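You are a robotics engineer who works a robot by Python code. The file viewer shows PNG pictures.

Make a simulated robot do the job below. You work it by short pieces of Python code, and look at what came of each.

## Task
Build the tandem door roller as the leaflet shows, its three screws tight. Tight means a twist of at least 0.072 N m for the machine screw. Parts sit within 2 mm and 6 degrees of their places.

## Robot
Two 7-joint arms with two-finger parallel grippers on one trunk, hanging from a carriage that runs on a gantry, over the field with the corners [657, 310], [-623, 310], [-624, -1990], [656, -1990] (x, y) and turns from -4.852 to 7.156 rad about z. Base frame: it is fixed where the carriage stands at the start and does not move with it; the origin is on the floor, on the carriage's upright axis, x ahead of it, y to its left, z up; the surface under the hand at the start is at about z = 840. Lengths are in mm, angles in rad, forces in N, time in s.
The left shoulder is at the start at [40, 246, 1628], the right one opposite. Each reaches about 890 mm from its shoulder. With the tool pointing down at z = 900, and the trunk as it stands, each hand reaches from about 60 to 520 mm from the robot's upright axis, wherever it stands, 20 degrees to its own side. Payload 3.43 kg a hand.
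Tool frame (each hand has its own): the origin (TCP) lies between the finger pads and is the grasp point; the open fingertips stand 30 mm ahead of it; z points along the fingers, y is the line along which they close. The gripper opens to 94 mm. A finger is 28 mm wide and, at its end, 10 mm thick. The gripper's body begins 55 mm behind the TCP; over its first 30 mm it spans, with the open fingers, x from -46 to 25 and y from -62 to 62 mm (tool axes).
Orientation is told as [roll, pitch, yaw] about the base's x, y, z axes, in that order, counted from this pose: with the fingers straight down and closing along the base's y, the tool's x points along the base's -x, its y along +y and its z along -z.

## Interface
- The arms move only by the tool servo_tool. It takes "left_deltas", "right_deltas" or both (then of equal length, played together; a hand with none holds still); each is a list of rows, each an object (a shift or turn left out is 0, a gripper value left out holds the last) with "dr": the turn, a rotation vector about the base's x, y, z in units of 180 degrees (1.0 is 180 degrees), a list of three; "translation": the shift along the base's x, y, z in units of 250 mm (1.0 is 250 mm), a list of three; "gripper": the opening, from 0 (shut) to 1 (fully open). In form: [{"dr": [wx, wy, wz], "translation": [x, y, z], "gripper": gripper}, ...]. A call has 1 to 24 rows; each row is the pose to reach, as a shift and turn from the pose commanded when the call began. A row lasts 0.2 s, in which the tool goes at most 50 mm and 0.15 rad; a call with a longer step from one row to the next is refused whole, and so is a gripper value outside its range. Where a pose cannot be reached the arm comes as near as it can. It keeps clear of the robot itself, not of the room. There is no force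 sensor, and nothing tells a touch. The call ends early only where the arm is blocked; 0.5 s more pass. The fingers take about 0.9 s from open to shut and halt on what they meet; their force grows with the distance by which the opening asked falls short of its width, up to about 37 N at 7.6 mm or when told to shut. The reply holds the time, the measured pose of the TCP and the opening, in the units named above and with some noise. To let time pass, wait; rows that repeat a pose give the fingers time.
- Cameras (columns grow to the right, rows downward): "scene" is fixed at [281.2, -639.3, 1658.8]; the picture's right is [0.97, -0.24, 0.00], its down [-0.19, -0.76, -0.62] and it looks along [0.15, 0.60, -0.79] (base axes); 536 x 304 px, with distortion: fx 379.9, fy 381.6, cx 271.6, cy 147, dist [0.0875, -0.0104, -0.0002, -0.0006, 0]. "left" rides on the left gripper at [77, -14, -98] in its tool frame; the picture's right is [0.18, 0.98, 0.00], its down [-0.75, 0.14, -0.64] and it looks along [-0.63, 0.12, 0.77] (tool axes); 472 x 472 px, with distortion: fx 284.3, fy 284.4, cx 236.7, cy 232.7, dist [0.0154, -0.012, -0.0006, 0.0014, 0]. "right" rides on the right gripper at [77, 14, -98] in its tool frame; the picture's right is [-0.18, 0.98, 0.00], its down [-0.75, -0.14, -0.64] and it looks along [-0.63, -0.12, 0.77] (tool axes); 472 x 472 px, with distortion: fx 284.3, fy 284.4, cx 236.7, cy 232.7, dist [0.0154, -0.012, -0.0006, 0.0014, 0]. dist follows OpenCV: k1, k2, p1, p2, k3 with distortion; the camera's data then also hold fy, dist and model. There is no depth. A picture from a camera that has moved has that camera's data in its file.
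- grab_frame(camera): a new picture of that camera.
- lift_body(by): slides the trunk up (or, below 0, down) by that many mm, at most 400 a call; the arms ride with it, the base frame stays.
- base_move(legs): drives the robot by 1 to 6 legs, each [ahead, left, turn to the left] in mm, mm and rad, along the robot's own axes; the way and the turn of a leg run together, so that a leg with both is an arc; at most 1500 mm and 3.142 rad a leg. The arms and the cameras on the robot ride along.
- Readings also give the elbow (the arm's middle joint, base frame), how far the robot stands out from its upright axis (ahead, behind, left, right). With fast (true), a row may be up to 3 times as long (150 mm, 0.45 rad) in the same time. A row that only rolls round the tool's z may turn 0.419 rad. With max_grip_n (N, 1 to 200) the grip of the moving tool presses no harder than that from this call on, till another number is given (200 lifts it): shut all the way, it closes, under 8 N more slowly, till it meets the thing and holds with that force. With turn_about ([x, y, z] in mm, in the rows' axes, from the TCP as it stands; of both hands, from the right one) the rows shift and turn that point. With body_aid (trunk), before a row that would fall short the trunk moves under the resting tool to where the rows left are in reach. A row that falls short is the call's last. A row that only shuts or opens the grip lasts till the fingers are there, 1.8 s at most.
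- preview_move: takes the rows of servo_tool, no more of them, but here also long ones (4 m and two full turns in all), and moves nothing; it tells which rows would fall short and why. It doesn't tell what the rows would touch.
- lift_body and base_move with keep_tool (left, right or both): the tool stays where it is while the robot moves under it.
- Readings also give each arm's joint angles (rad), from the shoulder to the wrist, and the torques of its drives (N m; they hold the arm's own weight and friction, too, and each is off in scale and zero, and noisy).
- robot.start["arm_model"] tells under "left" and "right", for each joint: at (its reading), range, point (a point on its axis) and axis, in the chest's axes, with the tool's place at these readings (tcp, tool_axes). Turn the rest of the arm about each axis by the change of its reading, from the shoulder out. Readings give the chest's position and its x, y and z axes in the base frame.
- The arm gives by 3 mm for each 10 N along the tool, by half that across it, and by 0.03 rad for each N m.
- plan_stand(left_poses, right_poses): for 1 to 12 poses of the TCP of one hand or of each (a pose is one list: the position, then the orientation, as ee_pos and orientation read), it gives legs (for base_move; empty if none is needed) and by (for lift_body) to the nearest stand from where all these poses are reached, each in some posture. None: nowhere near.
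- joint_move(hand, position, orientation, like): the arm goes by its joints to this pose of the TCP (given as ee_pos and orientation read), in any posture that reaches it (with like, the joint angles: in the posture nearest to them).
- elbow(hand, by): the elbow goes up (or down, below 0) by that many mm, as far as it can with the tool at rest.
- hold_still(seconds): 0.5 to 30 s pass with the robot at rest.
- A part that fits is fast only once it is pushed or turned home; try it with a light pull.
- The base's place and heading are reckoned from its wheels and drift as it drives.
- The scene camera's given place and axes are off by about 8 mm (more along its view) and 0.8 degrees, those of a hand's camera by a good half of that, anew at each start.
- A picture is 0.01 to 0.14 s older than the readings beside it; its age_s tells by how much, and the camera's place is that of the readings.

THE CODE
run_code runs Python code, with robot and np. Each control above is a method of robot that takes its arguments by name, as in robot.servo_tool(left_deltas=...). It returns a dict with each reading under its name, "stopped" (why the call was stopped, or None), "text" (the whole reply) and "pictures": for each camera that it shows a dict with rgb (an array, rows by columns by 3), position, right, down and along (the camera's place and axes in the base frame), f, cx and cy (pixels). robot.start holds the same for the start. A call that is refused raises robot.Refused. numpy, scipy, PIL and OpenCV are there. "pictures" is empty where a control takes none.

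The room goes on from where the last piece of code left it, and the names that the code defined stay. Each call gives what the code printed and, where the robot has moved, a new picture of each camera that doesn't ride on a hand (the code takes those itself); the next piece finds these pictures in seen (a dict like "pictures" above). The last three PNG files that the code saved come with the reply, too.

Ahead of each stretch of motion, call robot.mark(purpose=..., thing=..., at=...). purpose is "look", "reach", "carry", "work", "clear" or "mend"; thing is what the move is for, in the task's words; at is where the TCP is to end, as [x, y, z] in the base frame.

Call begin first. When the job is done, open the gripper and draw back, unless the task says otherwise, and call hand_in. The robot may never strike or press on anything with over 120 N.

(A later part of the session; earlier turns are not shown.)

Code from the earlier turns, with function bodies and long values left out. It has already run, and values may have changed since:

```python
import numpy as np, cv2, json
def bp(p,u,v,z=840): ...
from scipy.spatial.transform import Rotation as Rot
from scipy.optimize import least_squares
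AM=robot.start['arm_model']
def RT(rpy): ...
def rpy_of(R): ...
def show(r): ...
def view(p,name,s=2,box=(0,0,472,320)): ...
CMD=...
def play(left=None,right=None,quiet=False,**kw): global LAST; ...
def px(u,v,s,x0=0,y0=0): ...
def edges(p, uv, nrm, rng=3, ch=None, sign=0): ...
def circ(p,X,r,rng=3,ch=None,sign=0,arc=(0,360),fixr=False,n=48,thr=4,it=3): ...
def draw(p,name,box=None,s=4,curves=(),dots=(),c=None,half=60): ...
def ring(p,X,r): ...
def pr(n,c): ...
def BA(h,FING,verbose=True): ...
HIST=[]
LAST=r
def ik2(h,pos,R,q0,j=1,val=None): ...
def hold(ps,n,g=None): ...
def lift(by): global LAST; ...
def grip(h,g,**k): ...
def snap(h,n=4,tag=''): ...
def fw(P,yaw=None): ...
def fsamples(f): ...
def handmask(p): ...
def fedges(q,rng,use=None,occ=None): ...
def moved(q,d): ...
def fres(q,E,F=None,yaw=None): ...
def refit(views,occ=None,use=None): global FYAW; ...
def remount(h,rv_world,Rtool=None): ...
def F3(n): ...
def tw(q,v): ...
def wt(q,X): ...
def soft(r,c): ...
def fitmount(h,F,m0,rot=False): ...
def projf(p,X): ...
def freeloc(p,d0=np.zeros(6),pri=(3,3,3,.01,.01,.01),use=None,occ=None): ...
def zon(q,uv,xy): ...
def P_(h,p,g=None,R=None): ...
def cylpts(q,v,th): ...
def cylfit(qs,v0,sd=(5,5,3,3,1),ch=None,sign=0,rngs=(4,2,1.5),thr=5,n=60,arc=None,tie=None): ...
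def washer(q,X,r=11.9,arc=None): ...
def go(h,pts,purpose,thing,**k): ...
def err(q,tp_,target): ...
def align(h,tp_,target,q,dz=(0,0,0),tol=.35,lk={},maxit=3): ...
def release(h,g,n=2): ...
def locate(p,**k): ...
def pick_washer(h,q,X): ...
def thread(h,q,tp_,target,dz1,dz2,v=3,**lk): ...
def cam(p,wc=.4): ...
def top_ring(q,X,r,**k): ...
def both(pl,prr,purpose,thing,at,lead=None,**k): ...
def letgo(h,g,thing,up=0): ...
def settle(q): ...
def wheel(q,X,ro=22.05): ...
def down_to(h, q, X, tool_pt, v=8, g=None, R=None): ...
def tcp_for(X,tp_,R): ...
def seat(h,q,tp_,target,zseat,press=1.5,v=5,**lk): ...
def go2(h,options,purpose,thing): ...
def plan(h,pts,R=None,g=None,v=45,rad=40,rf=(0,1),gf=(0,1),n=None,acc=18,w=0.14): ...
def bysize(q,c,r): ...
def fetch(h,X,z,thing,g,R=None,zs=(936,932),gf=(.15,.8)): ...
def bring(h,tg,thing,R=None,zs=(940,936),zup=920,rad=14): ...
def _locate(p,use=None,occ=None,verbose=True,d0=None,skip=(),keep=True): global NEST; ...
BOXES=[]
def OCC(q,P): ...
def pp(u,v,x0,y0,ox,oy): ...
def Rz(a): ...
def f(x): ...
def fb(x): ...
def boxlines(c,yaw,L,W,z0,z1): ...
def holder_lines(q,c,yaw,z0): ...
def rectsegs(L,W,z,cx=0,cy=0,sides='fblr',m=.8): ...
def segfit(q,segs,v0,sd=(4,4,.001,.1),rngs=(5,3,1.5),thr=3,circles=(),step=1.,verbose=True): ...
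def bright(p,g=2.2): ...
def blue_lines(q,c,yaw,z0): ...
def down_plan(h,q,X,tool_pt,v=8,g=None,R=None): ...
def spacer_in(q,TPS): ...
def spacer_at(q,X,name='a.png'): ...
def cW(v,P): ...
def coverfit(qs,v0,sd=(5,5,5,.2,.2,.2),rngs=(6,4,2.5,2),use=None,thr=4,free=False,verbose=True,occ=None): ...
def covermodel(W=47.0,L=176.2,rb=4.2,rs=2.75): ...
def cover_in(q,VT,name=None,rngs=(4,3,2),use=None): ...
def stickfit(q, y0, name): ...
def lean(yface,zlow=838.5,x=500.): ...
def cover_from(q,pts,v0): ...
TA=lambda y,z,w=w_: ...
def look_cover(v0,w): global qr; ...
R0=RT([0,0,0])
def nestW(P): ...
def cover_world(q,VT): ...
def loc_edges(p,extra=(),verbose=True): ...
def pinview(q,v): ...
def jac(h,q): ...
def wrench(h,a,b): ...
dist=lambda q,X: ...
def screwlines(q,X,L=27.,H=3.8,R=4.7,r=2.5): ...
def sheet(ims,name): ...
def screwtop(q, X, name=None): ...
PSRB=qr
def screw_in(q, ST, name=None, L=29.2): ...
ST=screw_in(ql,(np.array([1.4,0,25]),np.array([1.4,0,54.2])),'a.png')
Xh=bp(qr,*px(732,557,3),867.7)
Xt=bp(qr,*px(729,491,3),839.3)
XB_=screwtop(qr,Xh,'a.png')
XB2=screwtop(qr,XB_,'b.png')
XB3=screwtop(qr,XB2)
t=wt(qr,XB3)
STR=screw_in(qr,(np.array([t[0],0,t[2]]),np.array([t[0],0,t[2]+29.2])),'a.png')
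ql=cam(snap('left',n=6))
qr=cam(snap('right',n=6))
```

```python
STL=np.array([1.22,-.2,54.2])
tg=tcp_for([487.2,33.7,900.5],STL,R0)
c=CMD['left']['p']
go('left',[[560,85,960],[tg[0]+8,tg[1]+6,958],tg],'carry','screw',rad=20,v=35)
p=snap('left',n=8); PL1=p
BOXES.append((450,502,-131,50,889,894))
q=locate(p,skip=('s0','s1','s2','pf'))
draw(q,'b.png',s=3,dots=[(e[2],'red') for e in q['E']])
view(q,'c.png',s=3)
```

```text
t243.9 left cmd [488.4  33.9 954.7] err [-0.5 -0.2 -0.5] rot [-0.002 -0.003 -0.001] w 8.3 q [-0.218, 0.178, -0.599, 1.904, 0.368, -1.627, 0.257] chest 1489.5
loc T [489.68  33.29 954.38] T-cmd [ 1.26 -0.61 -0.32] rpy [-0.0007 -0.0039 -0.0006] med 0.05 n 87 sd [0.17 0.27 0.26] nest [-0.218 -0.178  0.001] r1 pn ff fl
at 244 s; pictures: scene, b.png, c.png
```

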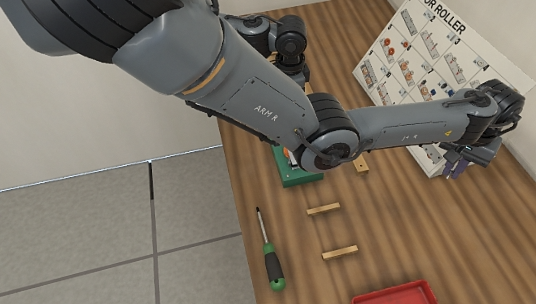

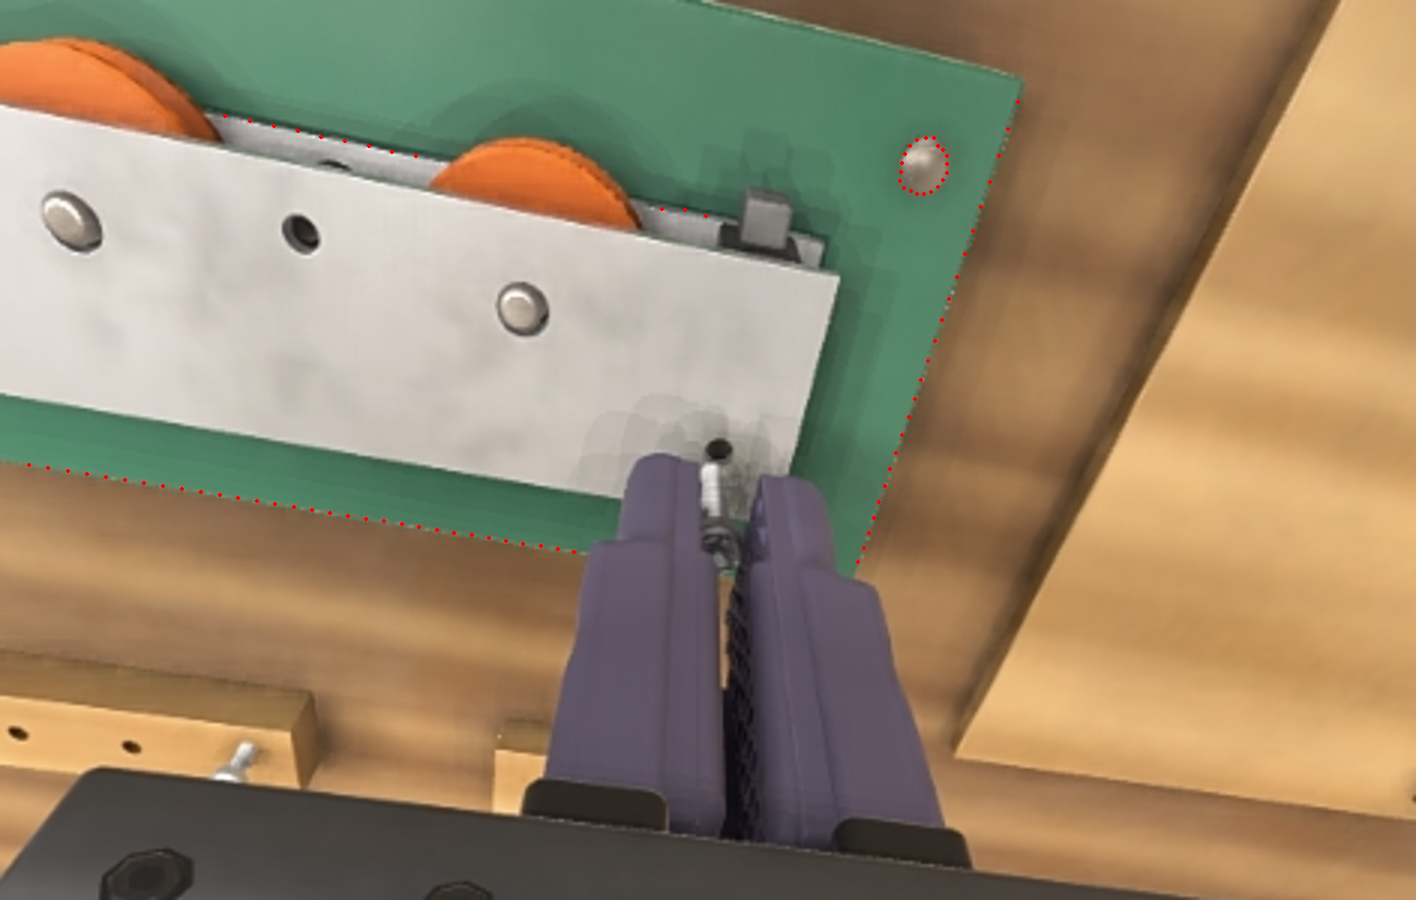

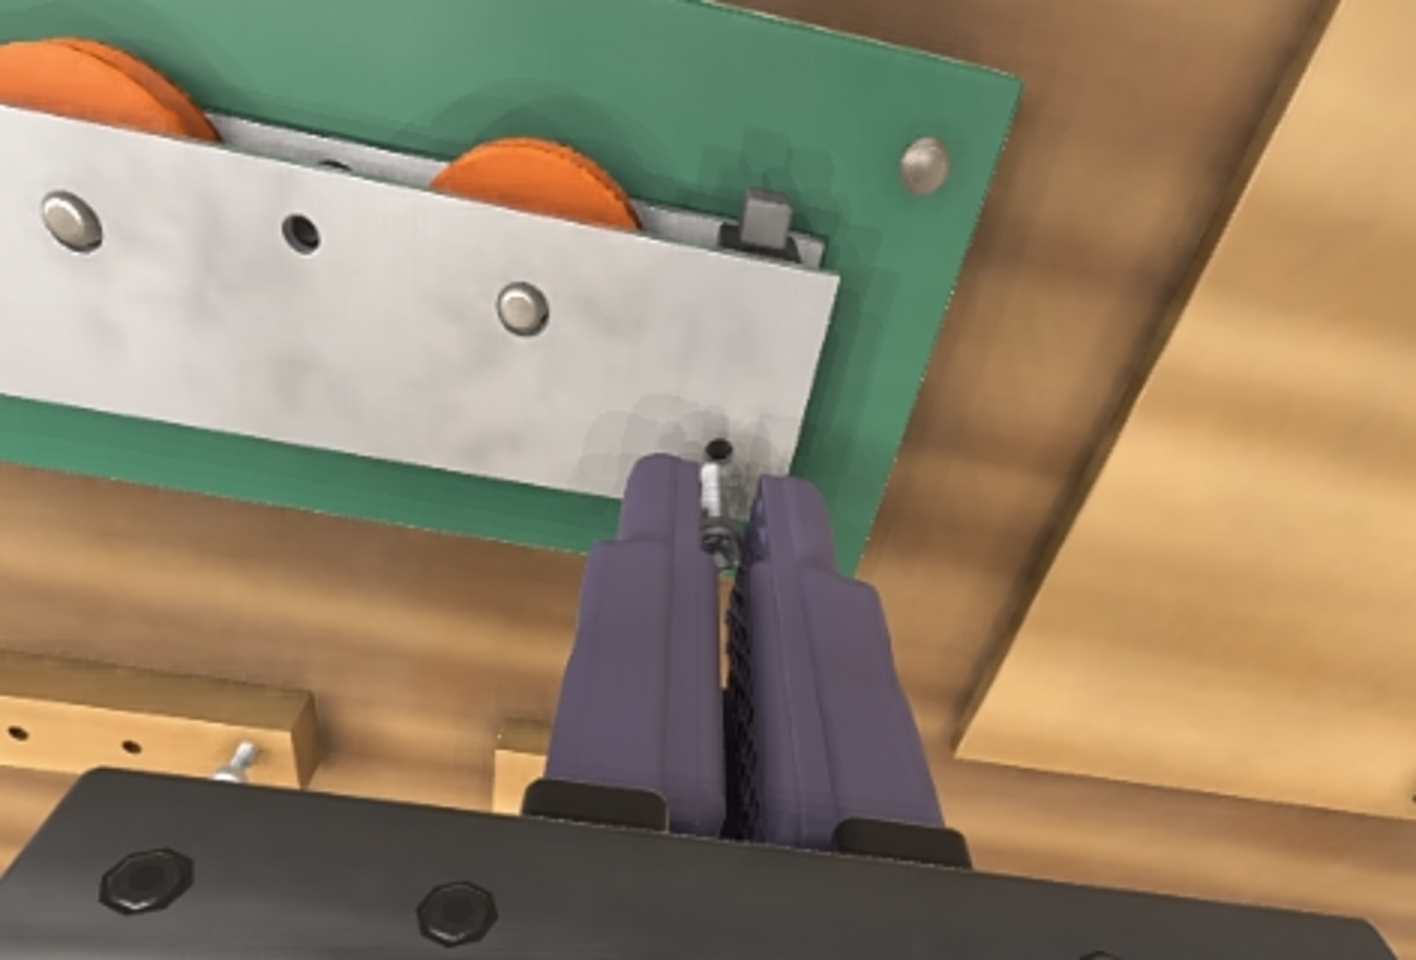

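```python
VCF,D=coverfit([q],np.r_[477,-40.6,893,0,0,0],rngs=(5,3,2),free=True,use=[0,1,2,3,6,7,8])
Hh=cW(VCF,np.array([[10.53,74.2,0],[-13.47,0,0],[10.53,-74.2,0]])); print(Hh.round(2))
c=circ(q,Hh[0],2.75,ch=[1,1,1],sign=1); pr('hole',c)
c0_=circ(q,Hh[1],2.75,ch=[1,1,1],sign=1); pr('hole s0',c0_)
a,b=screw_in(q,(np.array([1.2,0,25]),STL))
print('tip',tw(q,b).round(2))
draw(q,'a.png',s=14,half=32,c=projf(q,Hh[0]+[0,0,8])[0],dots=[(c['e'],'yellow')],curves=[(ring(q,tw(q,b)+[0,0,.8],2.45),'cyan'),(ring(q,[*tw(q,b)[:2],Hh[0][2]],2.45),'red')])
draw(bright(q,1.5),'b.png',s=14,half=32,c=projf(q,Hh[1])[0],curves=[(ring(q,[*F3('s0')[:2],872],6.3),'red')])
```

```text
cover [476.63 -40.21 893.64] rpy [ 0.     -0.0098  0.0002] dims [ 46.89 176.56   4.2    2.81] sd [0.072 0.073 0.198 0.003 0.006 0.001] med 0.09 [125]
[[ 487.14   33.99  893.74]
 [ 463.16  -40.22  893.51]
 [ 487.18 -114.41  893.74]]
hole [486.79  33.88 893.74] r 2.52 med 0.08 n 48
hole s0 [463.15 -40.22 893.51] r 2.84 med 0.05 n 48
screw top in tool [ 2.27 -0.27 25.  ] tip [ 1.3  -0.37 54.2 ] n 17 15 rms 0.08 0.04
tip [488.59  32.89 900.17]
at 244 s; pictures: a.png, b.png
```

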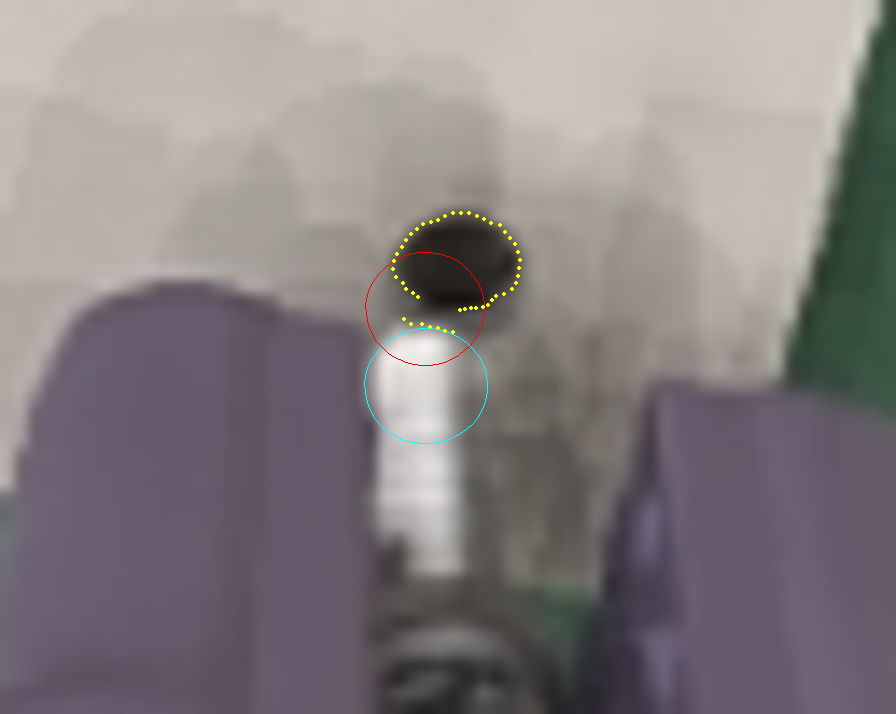

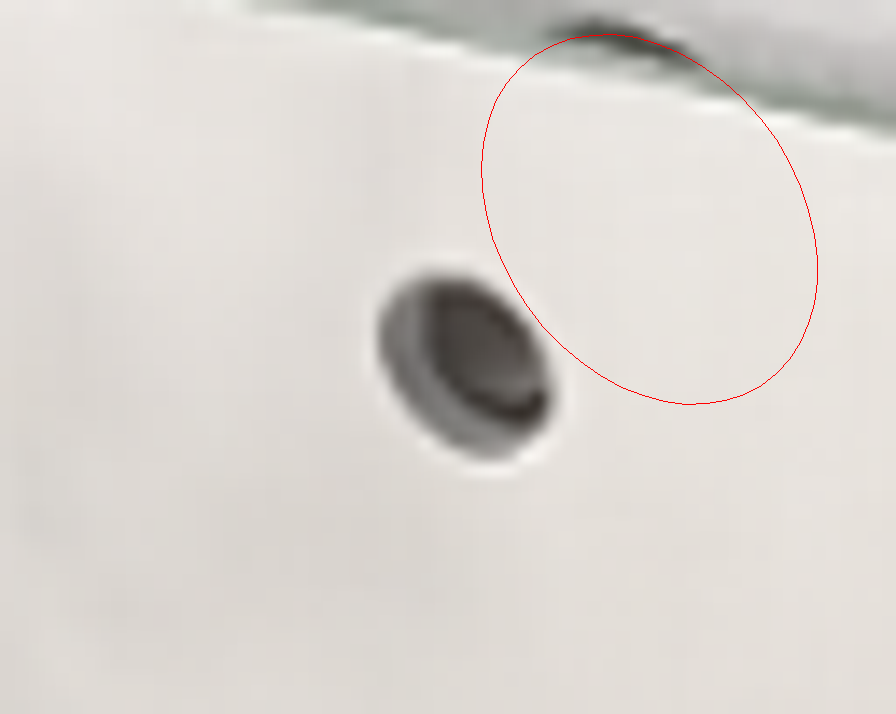

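```python
def loc_cover(p,verbose=True,use=(0,1,2,3,6,7,8),nest=True,occ=None):
    # hand pose from the cover plate's outline and screw holes (cover pose VCF taken as known)
    q0=cam(p); q0['mask']=handmask(p); d=np.zeros(6)
    P,T,lab=covermodel(46.9,176.5,4.2,2.8); Pw=cW(VCF,P); Tw=cW(VCF,P+.1*T)
    PR=np.r_[1.5,1.5,.8,.002,.002,.005]
    for rng in (5,3,2):
        q=moved(q0,d); uv=projf(q,Pw); tg=projf(q,Tw)-uv; nr=np.c_[tg[:,1],-tg[:,0]]; nr/=np.linalg.norm(nr,axis=1)[:,None]
        ok=(uv[:,0]>4)&(uv[:,0]<467)&(uv[:,1]>4)&(uv[:,1]<300)&((Pw-q['position'])@q['along']>50)&np.isin(lab,use); ok[ok]=~q0['mask'][uv[ok,1].astype(int),uv[ok,0].astype(int)]
        if occ is not None: ok&=~occ(q,Pw)
        e,s=edges(q,uv,nr,rng,[0,.3,1],0); ok&=s>4
        so=least_squares(lambda d:np.r_[soft(np.sum((projf(moved(q0,d),Pw[ok])-e[ok])*nr[ok],1)/.25,max(1,rng-1)),d/PR],d,x_scale=PR); d=so.x
    q=moved(q0,d); q['e']=e[ok]; sd=np.sqrt(np.diag(np.linalg.inv(so.jac.T@so.jac)))
    if verbose: print('T',q['T'].round(2),'T-cmd',(q['T']-p['cmd']).round(2),'rpy',rpy_of(q['RT']).round(4),'n',ok.sum(),'med',(np.median(np.abs(so.fun[:ok.sum()]))*.25).round(2),'sd',sd[:3].round(2))
    return q
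VCF[3:5]=[0,-.004]
q=loc_cover(PL1,use=(0,1,2,3,6)); STL=np.array([1.27,-.2,54.2]); A2=np.array([486.95,33.75,893.7])
e,X=err(q,STL,A2); print(e,X)
c0=CMD['left']['p']
play(left=plan('left',[c0+[e[0]*.9,e[1]*.9,-2.5],c0+[e[0]*.9,e[1]*.9,894.9-X[2]]],v=4,rad=1))
q=loc_cover(snap('left',n=6),use=(0,1,2,3,6)); a,b=screw_in(q,(np.array([1.2,0,25]),STL)); print(err(q,STL,A2))
def holeview(q,Hc,tip,name='a.png'):
    draw(q,name,s=14,half=32,c=projf(q,np.array(Hc)+[0,0,8])[0],curves=[(ring(q,tw(q,tip)+[0,0,.8],2.45),'cyan'),(ring(q,Hc,2.8),'lime')])
holeview(q,Hh[0],STL)
```

```text
T [489.83  33.25 954.25] T-cmd [ 1.41 -0.65 -0.45] rpy [-0.0006 -0.002  -0.0006] n 110 med 0.11 sd [0.1  0.11 0.12]
[-1.71753993  0.72704234] [488.66753993  33.02295766 900.04738273]
t244.8 left cmd [486.9  34.6 949.6] err [ 0.1 -0.4  2.3] rot [-0.002 -0.001 -0.001] w 8.3 q [-0.227, 0.175, -0.592, 1.897, 0.367, -1.614, 0.25] chest 1489.5
T [488.05  34.52 950.11] T-cmd [ 1.18 -0.03  0.55] rpy [-0.0005 -0.0005 -0.0014] n 106 med 0.11 sd [0.09 0.11 0.13]
screw top in tool [ 0.53 -0.42 25.  ] tip [ 1.26 -0.35 54.2 ] n 19 16 rms 0.1 0.05
(array([ 0.14235651, -0.54894811]), array([486.80764349,  34.29894811, 895.90468286]))
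at 245 s; pictures: scene, a.png
```

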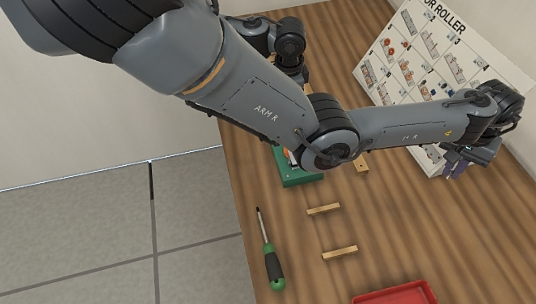

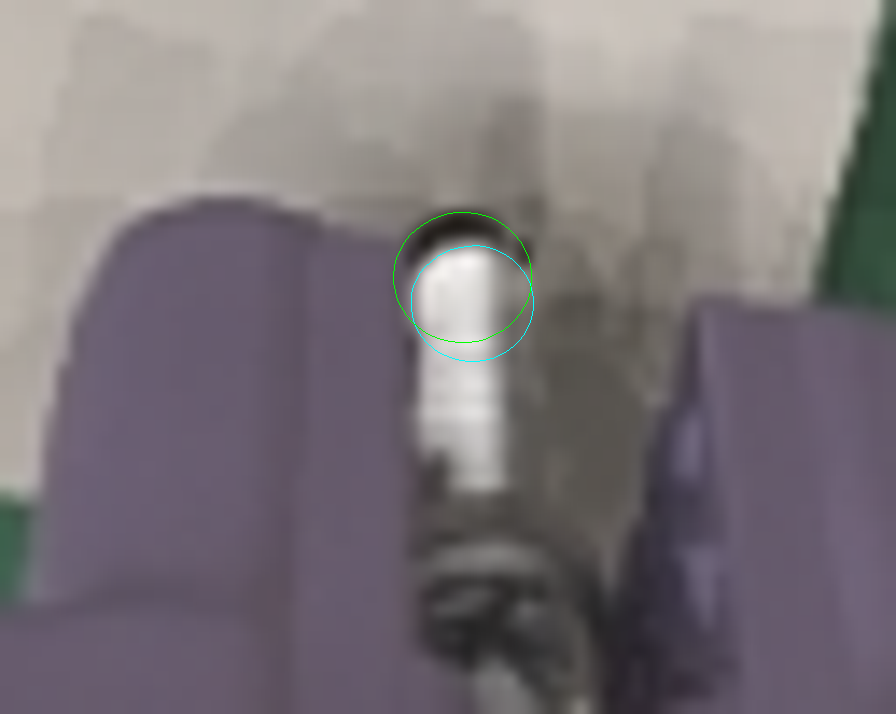

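```python
robot.mark(purpose='carry',thing='screw',at=[487,34.1,926.5])
c0=CMD['left']['p']
play(left=plan('left',[c0+[.1,-.4,-.8],c0+[.1,-.4,-4.2]],v=1.5,rad=.3))
q=loc_cover(snap('left',n=6),use=(0,1,2,3,6)); print(err(q,STL,A2)); print(HIST[-1]['tq'])
holeview(q,Hh[0],STL,'b.png')
if abs(q['T'][2]-CMD['left']['p'][2])<1.3:
    e,X=err(q,STL,A2); c0=CMD['left']['p']
    play(left=plan('left',[c0+[e[0]*.5,e[1]*.5,-1],c0+[e[0]*.5,e[1]*.5,-5]],v=2,rad=.3))
    q=loc_cover(snap('left',n=6),use=(0,1,2,3,6)); print(err(q,STL,A2)); print(HIST[-1]['tq'])
    holeview(q,Hh[0],STL,'a.png')
```

```text
t246.0 left cmd [487.   34.2 945.4] err [0.3 0.5 1.6] rot [-0.002 -0.001 -0.002] w 8.3 q [-0.229, 0.169, -0.588, 1.887, 0.365, -1.602, 0.246] chest 1489.5
T [488.15  34.71 946.23] T-cmd [1.18 0.56 0.87] rpy [-0.0031 -0.0019 -0.0021] n 105 med 0.08 sd [0.09 0.1  0.12]
(array([-0.03854847, -0.60115681]), array([486.98854847,  34.35115681, 892.02421062]))
[ 3.27 -1.23  1.05  6.78  0.02  0.02  0.  ]
t247.0 left cmd [487.   33.9 940.4] err [-0.3  0.4  1.6] rot [-0.002 -0.001 -0.001] w 8.3 q [-0.23, 0.164, -0.585, 1.871, 0.363, -1.588, 0.243] chest 1489.5
T [488.1   33.9  940.95] T-cmd [1.14 0.04 0.59] rpy [-0.0005 -0.0011 -0.0014] n 97 med 0.07 sd [0.08 0.09 0.12]
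(array([0.06269965, 0.0776385 ]), array([486.88730035,  33.6723615 , 886.74565585]))
[ 3.14 -1.64  1.24  6.67  0.07  0.02 -0.02]
at 247 s; pictures: scene, b.png, a.png
```

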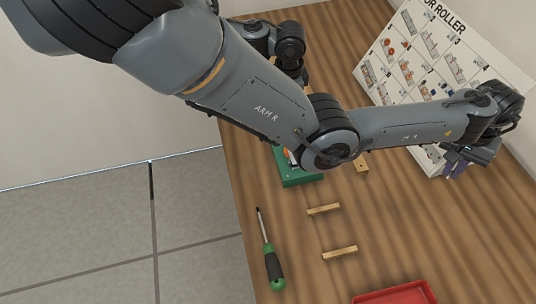

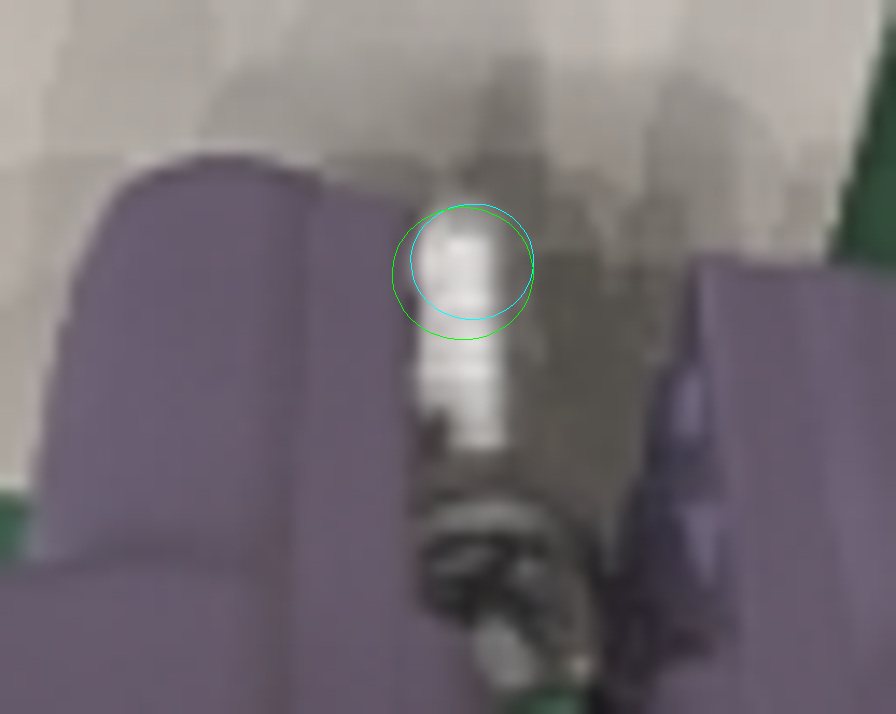

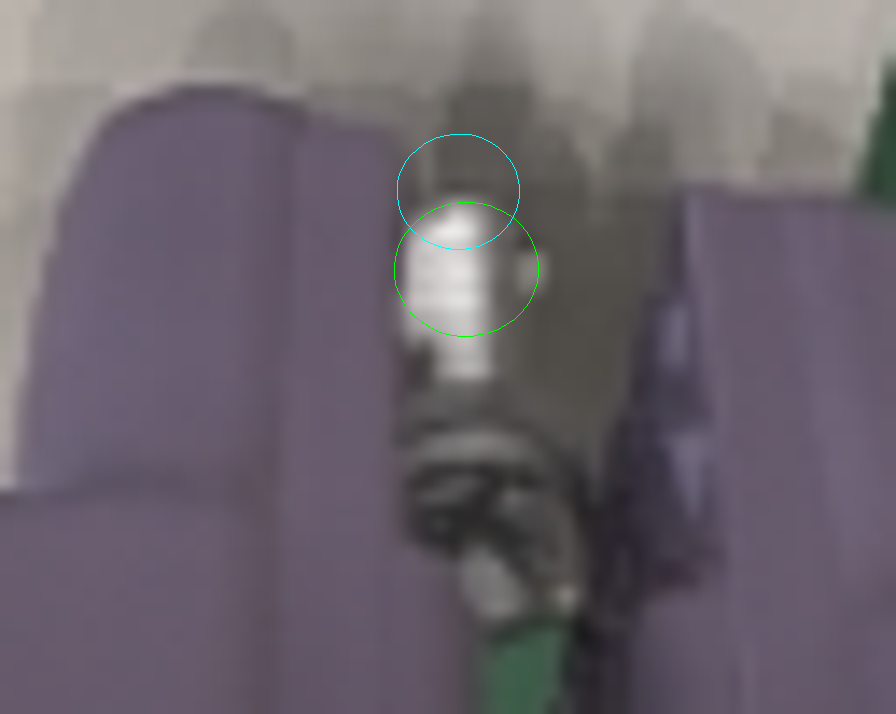

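```python
c0=CMD['left']['p']
play(left=plan('left',[c0+[-.2,-.15,-5],c0+[-.2,-.15,-15.2]],v=4,rad=.3))
q=loc_cover(snap('left',n=6),use=(0,1,2,3,6)); print(err(q,STL,A2)); print(HIST[-1]['tq'])
holeview(q,Hh[0],STL,'a.png'); draw(q,'b.png',s=3,dots=[(q['e'],'red')])
print([l for l in LAST['text'].split('\n') if 'allow' in l])
```

```text
t248.2 left cmd [486.8  33.7 925.2] err [1.  0.1 1.2] rot [-0.002 -0.001 -0.001] w 8.2 q [-0.236, 0.143, -0.569, 1.826, 0.356, -1.546, 0.23] chest 1489.5
T [488.05  33.66 926.34] T-cmd [ 1.29 -0.04  1.18] rpy [-0.0016 -0.0014 -0.001 ] n 89 med 0.07 sd [0.06 0.07 0.12]
(array([0.09621023, 0.3750242 ]), array([486.85378977,  33.3749758 , 872.13597271]))
[ 3.25 -1.19  1.55  6.62  0.07  0.14  0.  ]
["left joints allow a turn about the tool's z of: [4.712, -3.665]"]
at 248 s; pictures: scene, a.png, b.png
```

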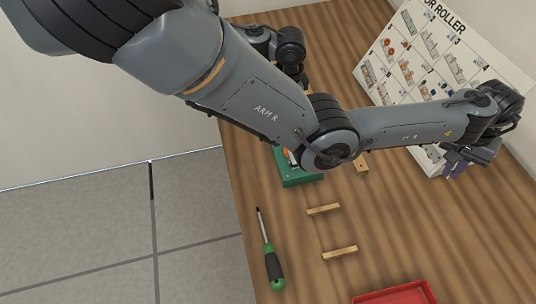

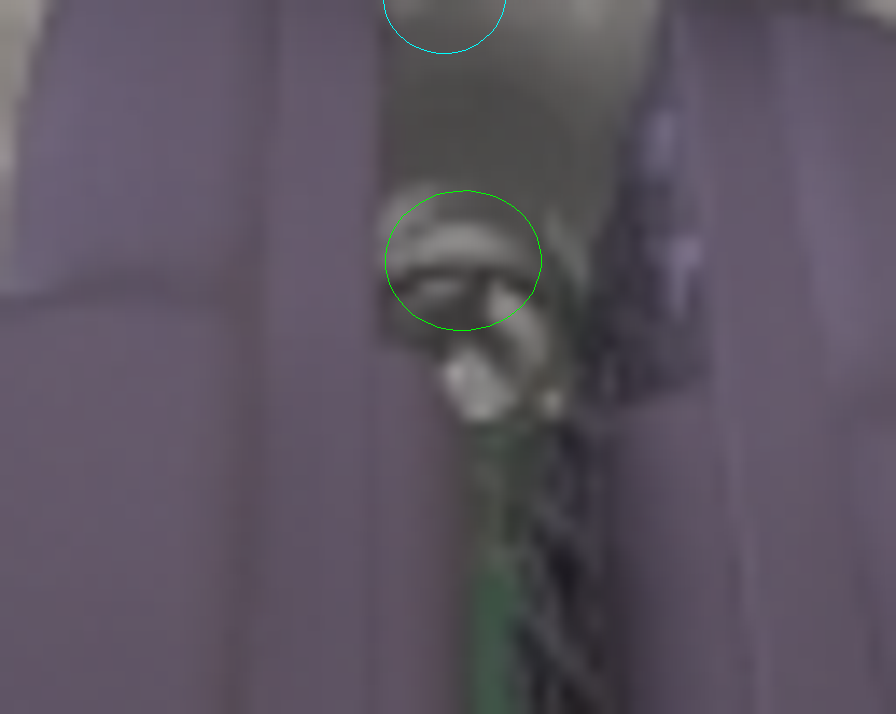

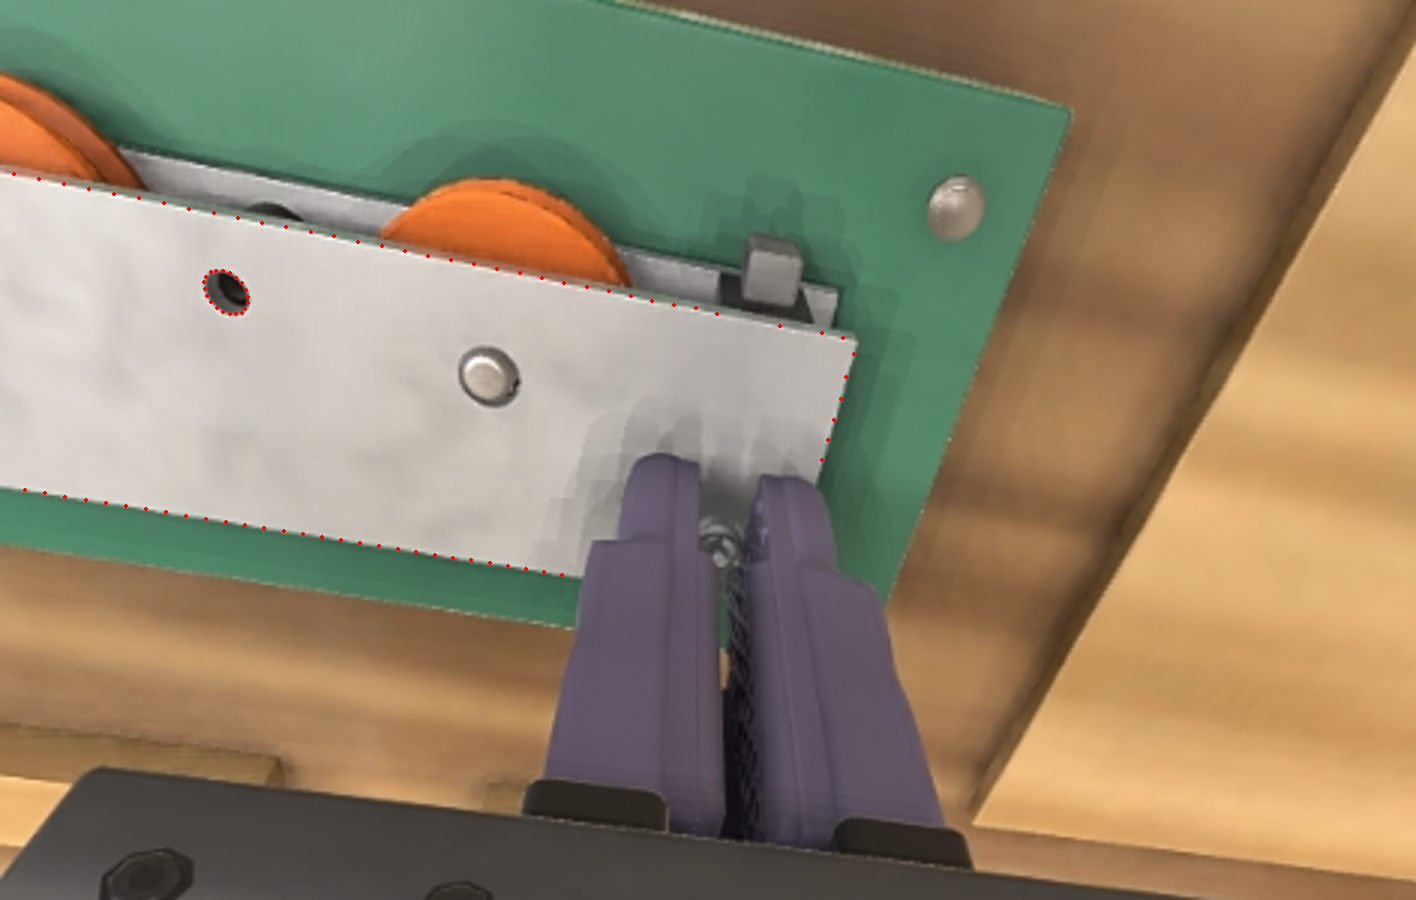

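```python
def yaw_of(h): return YAW[h]
YAW={'left':0.,'right':.7}
def roll_plan(h,dyaw,s=(0,0),dz0=0,pitch=0,step=.4,g=None,dxy=(0,0)):
    c=CMD[h]; n=int(np.ceil(abs(dyaw)/step+.8)); w=np.ones(n)
    if n>2: w[0]=w[-1]=.6
    f=np.cumsum(w)/w.sum(); s3=np.array([s[0],s[1],0.]); out=[]
    for i,x in enumerate(f):
        R=Rz(dyaw*x)@c['R']; k=min(1,(i+1)/2)
        out.append(dict(p=c['p']+(c['R']-R)@s3+[dxy[0]*x,dxy[1]*x,dz0*k+pitch*dyaw*x/(2*np.pi)],R=R,g=c['g'] if g is None else g,a=dyaw*x))
    return out
def roll(h,ps,purpose,thing,**kw):
    # rows of a long roll, as turns about base z from the commanded pose
    global LAST
    c=CMD[h]
    rows=[dict(translation=((q['p']-c['p'])/250).tolist(),dr=[0,0,q['a']/np.pi],gripper=float(q['g'])) for q in ps]
    t=robot.preview_move(**{h+'_deltas':rows})['text']
    if t!='every row is in reach': print(t); raise RuntimeError('not in reach')
    robot.mark(purpose=purpose,thing=thing,at=[float(v) for v in ps[-1]['p']])
    r=robot.servo_tool(**{h+'_deltas':rows},**kw); LAST=r; q=ps[-1]
    CMD[h]=dict(p=q['p'].copy(),R=q['R'].copy(),g=q['g']); YAW[h]+=q['a']
    e=np.array(r[h+'_ee_pos'])-q['p']; er=Rot.from_matrix(RT(r[h+'_orientation'])@q['R'].T).as_rotvec()
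    HIST.append(dict(h=h,cmd=q['p'].copy(),R=q['R'].copy(),e=e,er=er,t=r['clock'],tq=np.array(r[h+'_joint torques']),q=np.array(r[h+'_joint angles'])))
    print(f"t{r['clock']} yaw {YAW[h]:.2f} cmd {q['p'].round(1)} err {e.round(1)} rot {er.round(3)} w {r[h+'_gripper_width']} q {r[h+'_joint angles']} tq {r[h+'_joint torques']}")
    print([l for l in r['text'].split('\n') if 'allow' in l])
    if r['stopped']: print('!!',r['stopped']); raise RuntimeError('short')
    return r
print(AM['left']['range'])
ps=roll_plan('left',-np.pi,s=(1.25,-.1),dz0=-.5,pitch=.8)
print([round(x['a'],2) for x in ps])
try: roll('left',ps,'work','screw')
except robot.Refused as e: print('refused',e)
```

```text
[[-1.15192, 2.96706], [-0.40143, 2.56563], [-2.56563, 2.56563], [0.03491, 2.51327], [-1.46608, 1.46608], [-2.00713, 2.00713], [-3.00197, 3.00197]]
[np.float64(-0.23), np.float64(-0.61), np.float64(-1.0), np.float64(-1.38), np.float64(-1.76), np.float64(-2.15), np.float64(-2.53), np.float64(-2.91), np.float64(-3.14)]
t250.4 yaw -3.14 cmd [484.3  33.5 924.3] err [-0.2 -0.   0.8] rot [0.005 0.004 0.002] w 8.2 q [-0.168, 0.061, -0.276, 1.74, -1.148, -1.56, -1.703] tq [5.28, -1.38, 0.68, 5.74, 0.18, 0.26, 0.04]
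["left joints allow a turn about the tool's z of: [1.571, -6.283]"]
at 250 s; pictures: scene
```

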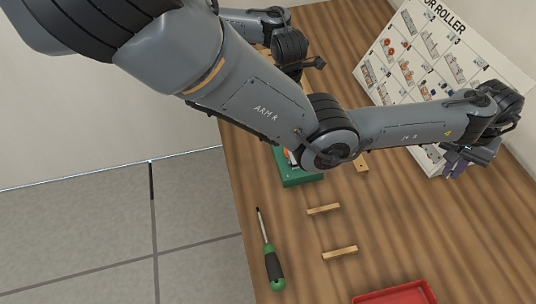

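```python
p=snap('left',n=8); q=loc_cover(p,use=(0,1,2,3,6)); print(err(q,STL,A2))
holeview(q,Hh[0],STL,'a.png'); draw(q,'b.png',s=3,dots=[(q['e'],'red')])
```

```text
T [485.37  33.24 925.63] T-cmd [ 1.12 -0.26  1.38] rpy [-0.0049 -0.0039 -3.1343] n 98 med 0.08 sd [0.09 0.1  0.21]
(array([0.52458927, 0.03376117]), array([486.42541073,  33.71623883, 871.43063788]))
at 250 s; pictures: a.png, b.png
```

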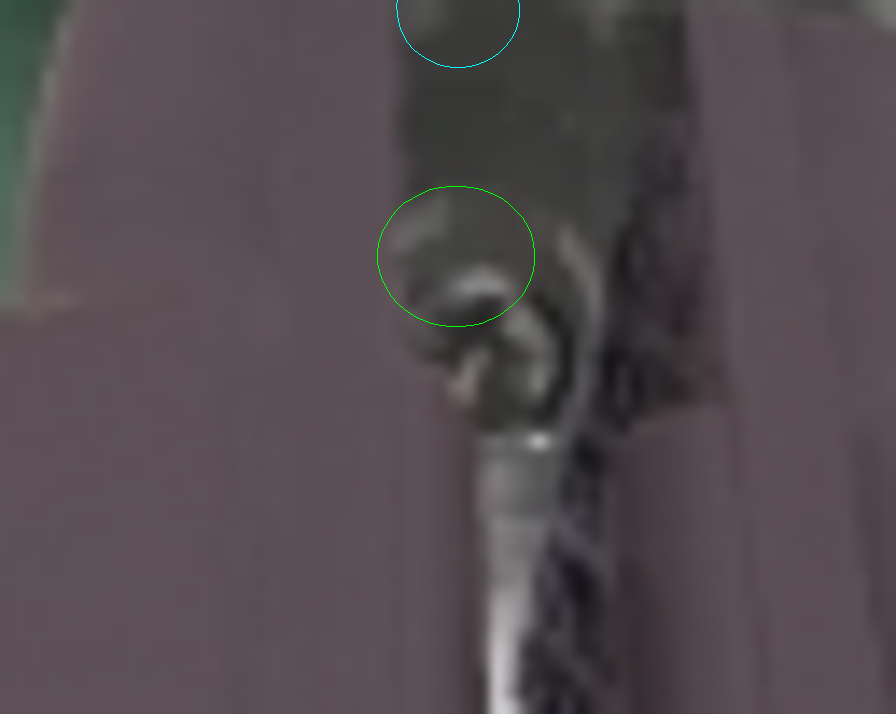

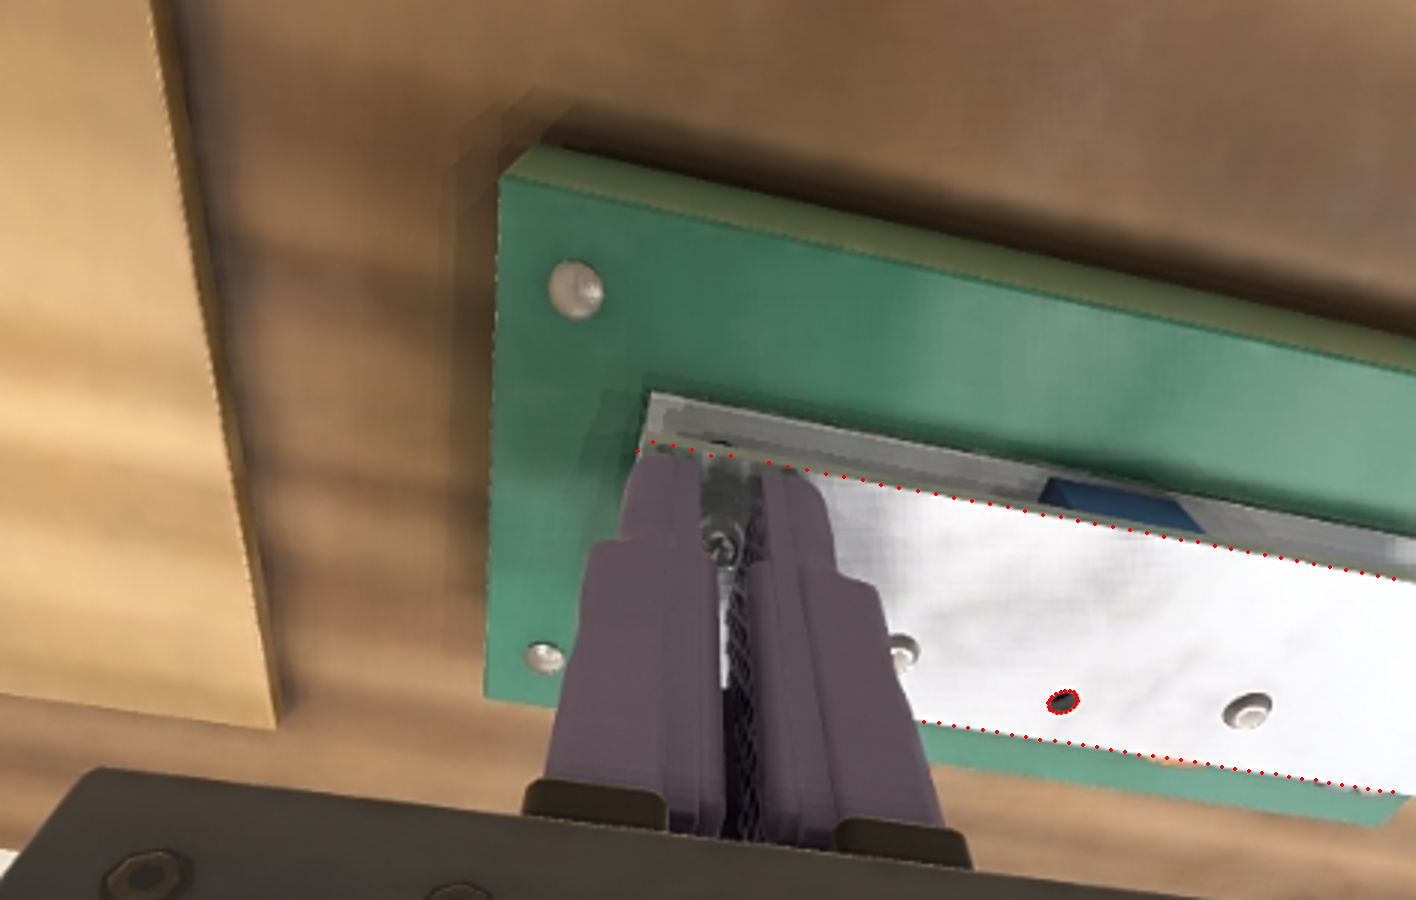

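```python
ps=roll_plan('left',-1.5,s=(1.0,-.1),pitch=.8)
roll('left',ps,'work','screw')
p=snap('left',n=6); q=loc_cover(p,use=(0,1,2,3,6)); print(err(q,STL,A2)); holeview(q,Hh[0],STL,'c.png')
grip('left',.18)
p=snap('left',n=8); q=loc_cover(p,use=(0,1,2,3,6)); PS2a=q
def headview(q,Hc,z,name='a.png'):
    X=np.array([Hc[0],Hc[1],z])
    draw(bright(q,1.5),name,s=16,half=25,c=projf(q,X)[0],curves=[(ring(q,X,2.8),'red'),(ring(q,X-[0,0,3.7],4.65),'lime')])
headview(q,A2,901); draw(q,'b.png',s=3,dots=[(q['e'],'red')])
```

```text
t251.9 yaw -4.64 cmd [485.1  34.6 924.1] err [0.6 0.2 2. ] rot [-0.     0.002  0.   ] w 8.2 q [-0.12, 0.059, -0.267, 1.696, -1.36, -1.545, -3.004] tq [5.3, -1.66, -0.12, 5.48, 0.2, 0.31, 0.05]
["left joints allow a turn about the tool's z of: [0.0, -6.283]"]
T [486.52  34.68 924.95] T-cmd [1.44 0.09 0.89] rpy [ 2.5000e-03 -3.0000e-04  1.6466e+00] n 58 med 0.12 sd [0.09 0.09 0.17]
(array([0.26935773, 0.31188751]), array([486.68064227,  33.43811249, 870.74594085]))
t252.6 left cmd [485.1  34.6 924.1] err [ 0.8 -0.9  1.1] rot [ 0.002  0.001 -0.003] w 17.5 q [-0.119, 0.065, -0.276, 1.695, -1.358, -1.541, -3.002] chest 1491.3
T [486.47  34.06 924.98] T-cmd [ 1.39 -0.53  0.92] rpy [-4.0000e-04 -1.7000e-03  1.6431e+00] n 62 med 0.17 sd [0.1  0.09 0.15]
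at 253 s; pictures: scene, c.png, a.png, b.png
```

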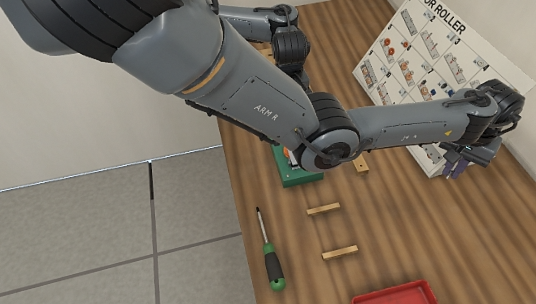

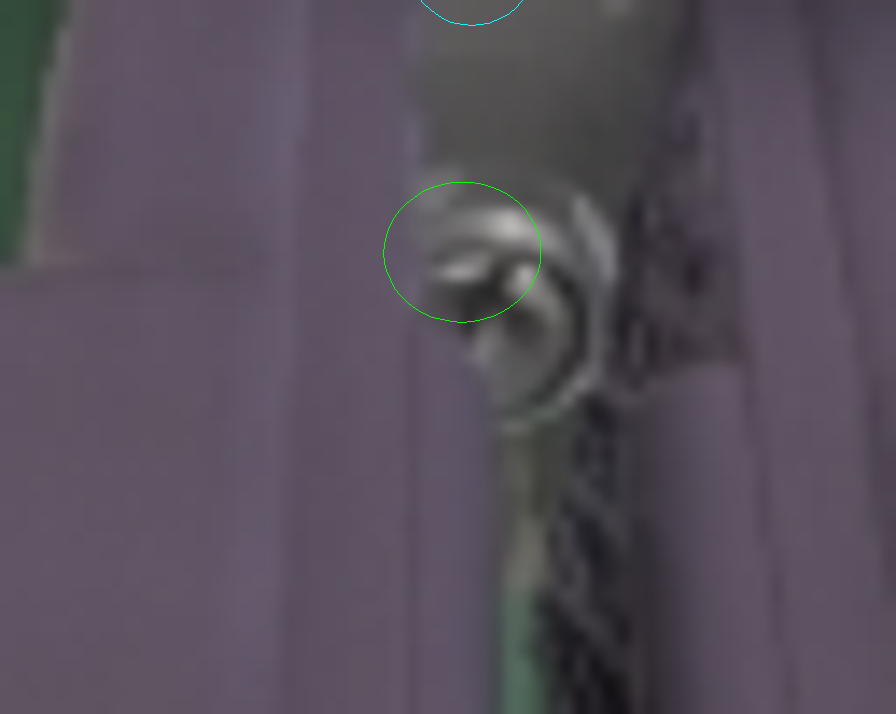

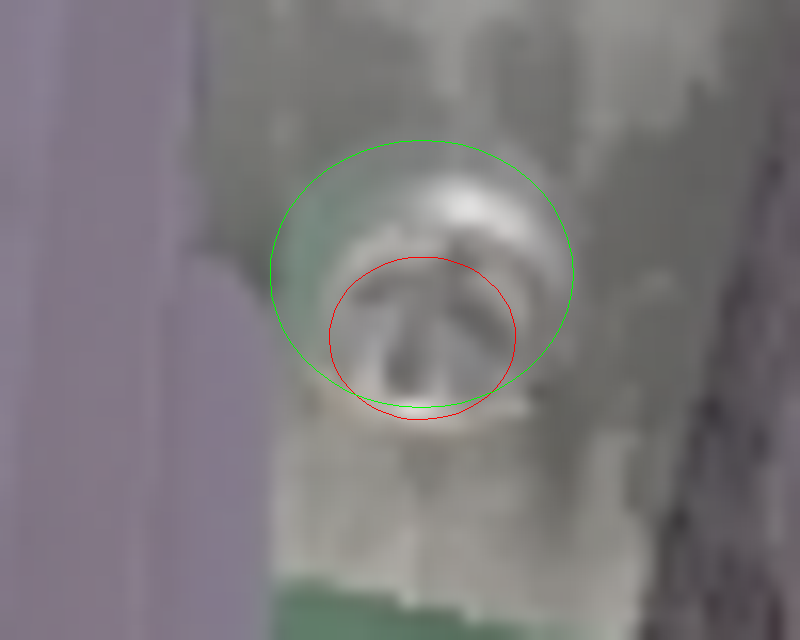

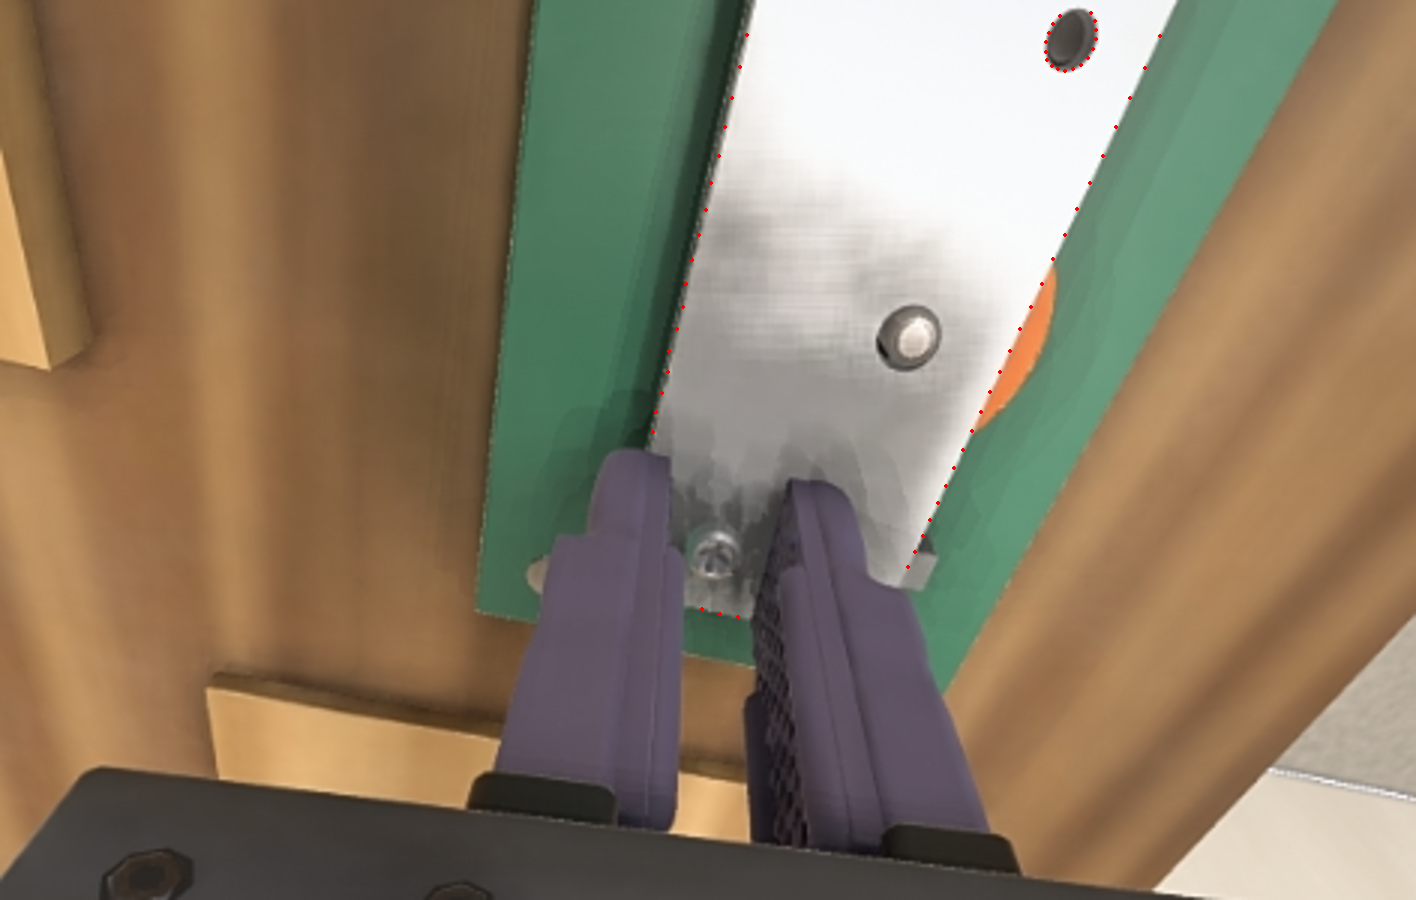

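```python
r=robot.grab_frame(camera='left'); print([k for k in r if k!='pictures'])
c=CMD['left']['p']
ps=roll_plan('left',8.1,dz0=926.1-c[2],dxy=(485.5-c[0],33.8-c[1]),step=.41)
print(len(ps))
roll('left',ps,'reach','screw')
p=snap('left',n=8); q=loc_cover(p,use=(0,1,2,3,6)); PS2b=q
headview(q,A2,901); draw(q,'b.png',s=3,dots=[(q['e'],'red')])
```

```text
['stopped', 'text', 'taken']
21
Traceback (most recent call last):
  File "code176", line 5, in <module>
    roll('left',ps,'reach','screw')
    ~~~~^^^^^^^^^^^^^^^^^^^^^^^^^^^
  File "code173", line 16, in roll
    t=robot.preview_move(**{h+'_deltas':rows})['text']
      ~~~~~~~~~~~~~~~~~~^^^^^^^^^^^^^^^^^^^^^^
Refused: 2.246448384869366 is not a number from -2.22222 to 2.22222
at 253 s; pictures: none, as the robot has not moved
```

```python
ps=roll_plan('left',6.9,dz0=926.1-c[2],dxy=(485.5-c[0],33.8-c[1]),step=.41)
roll('left',ps,'reach','screw')
p=snap('left',n=8); q=loc_cover(p,use=(0,1,2,3,6)); PS2b=q
headview(q,A2,901); draw(q,'b.png',s=3,dots=[(q['e'],'red')])
```

```text
t256.7 yaw 2.26 cmd [485.5  33.8 926.1] err [ 1.  -0.3  0. ] rot [-0.001  0.003  0.002] w 17.5 q [-0.134, 0.093, -0.726, 1.726, 1.215, -1.552, 1.78] tq [4.25, -2.91, 1.02, 6.32, 0.0, 0.0, -0.02]
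["left joints allow a turn about the tool's z of: [6.283, -1.396]"]
T [487.34  33.05 925.89] T-cmd [ 1.84 -0.75 -0.21] rpy [ 2.4000e-03 -7.0000e-04  2.2642e+00] n 79 med 0.07 sd [0.06 0.1  0.13]
at 257 s; pictures: scene, a.png, b.png
```

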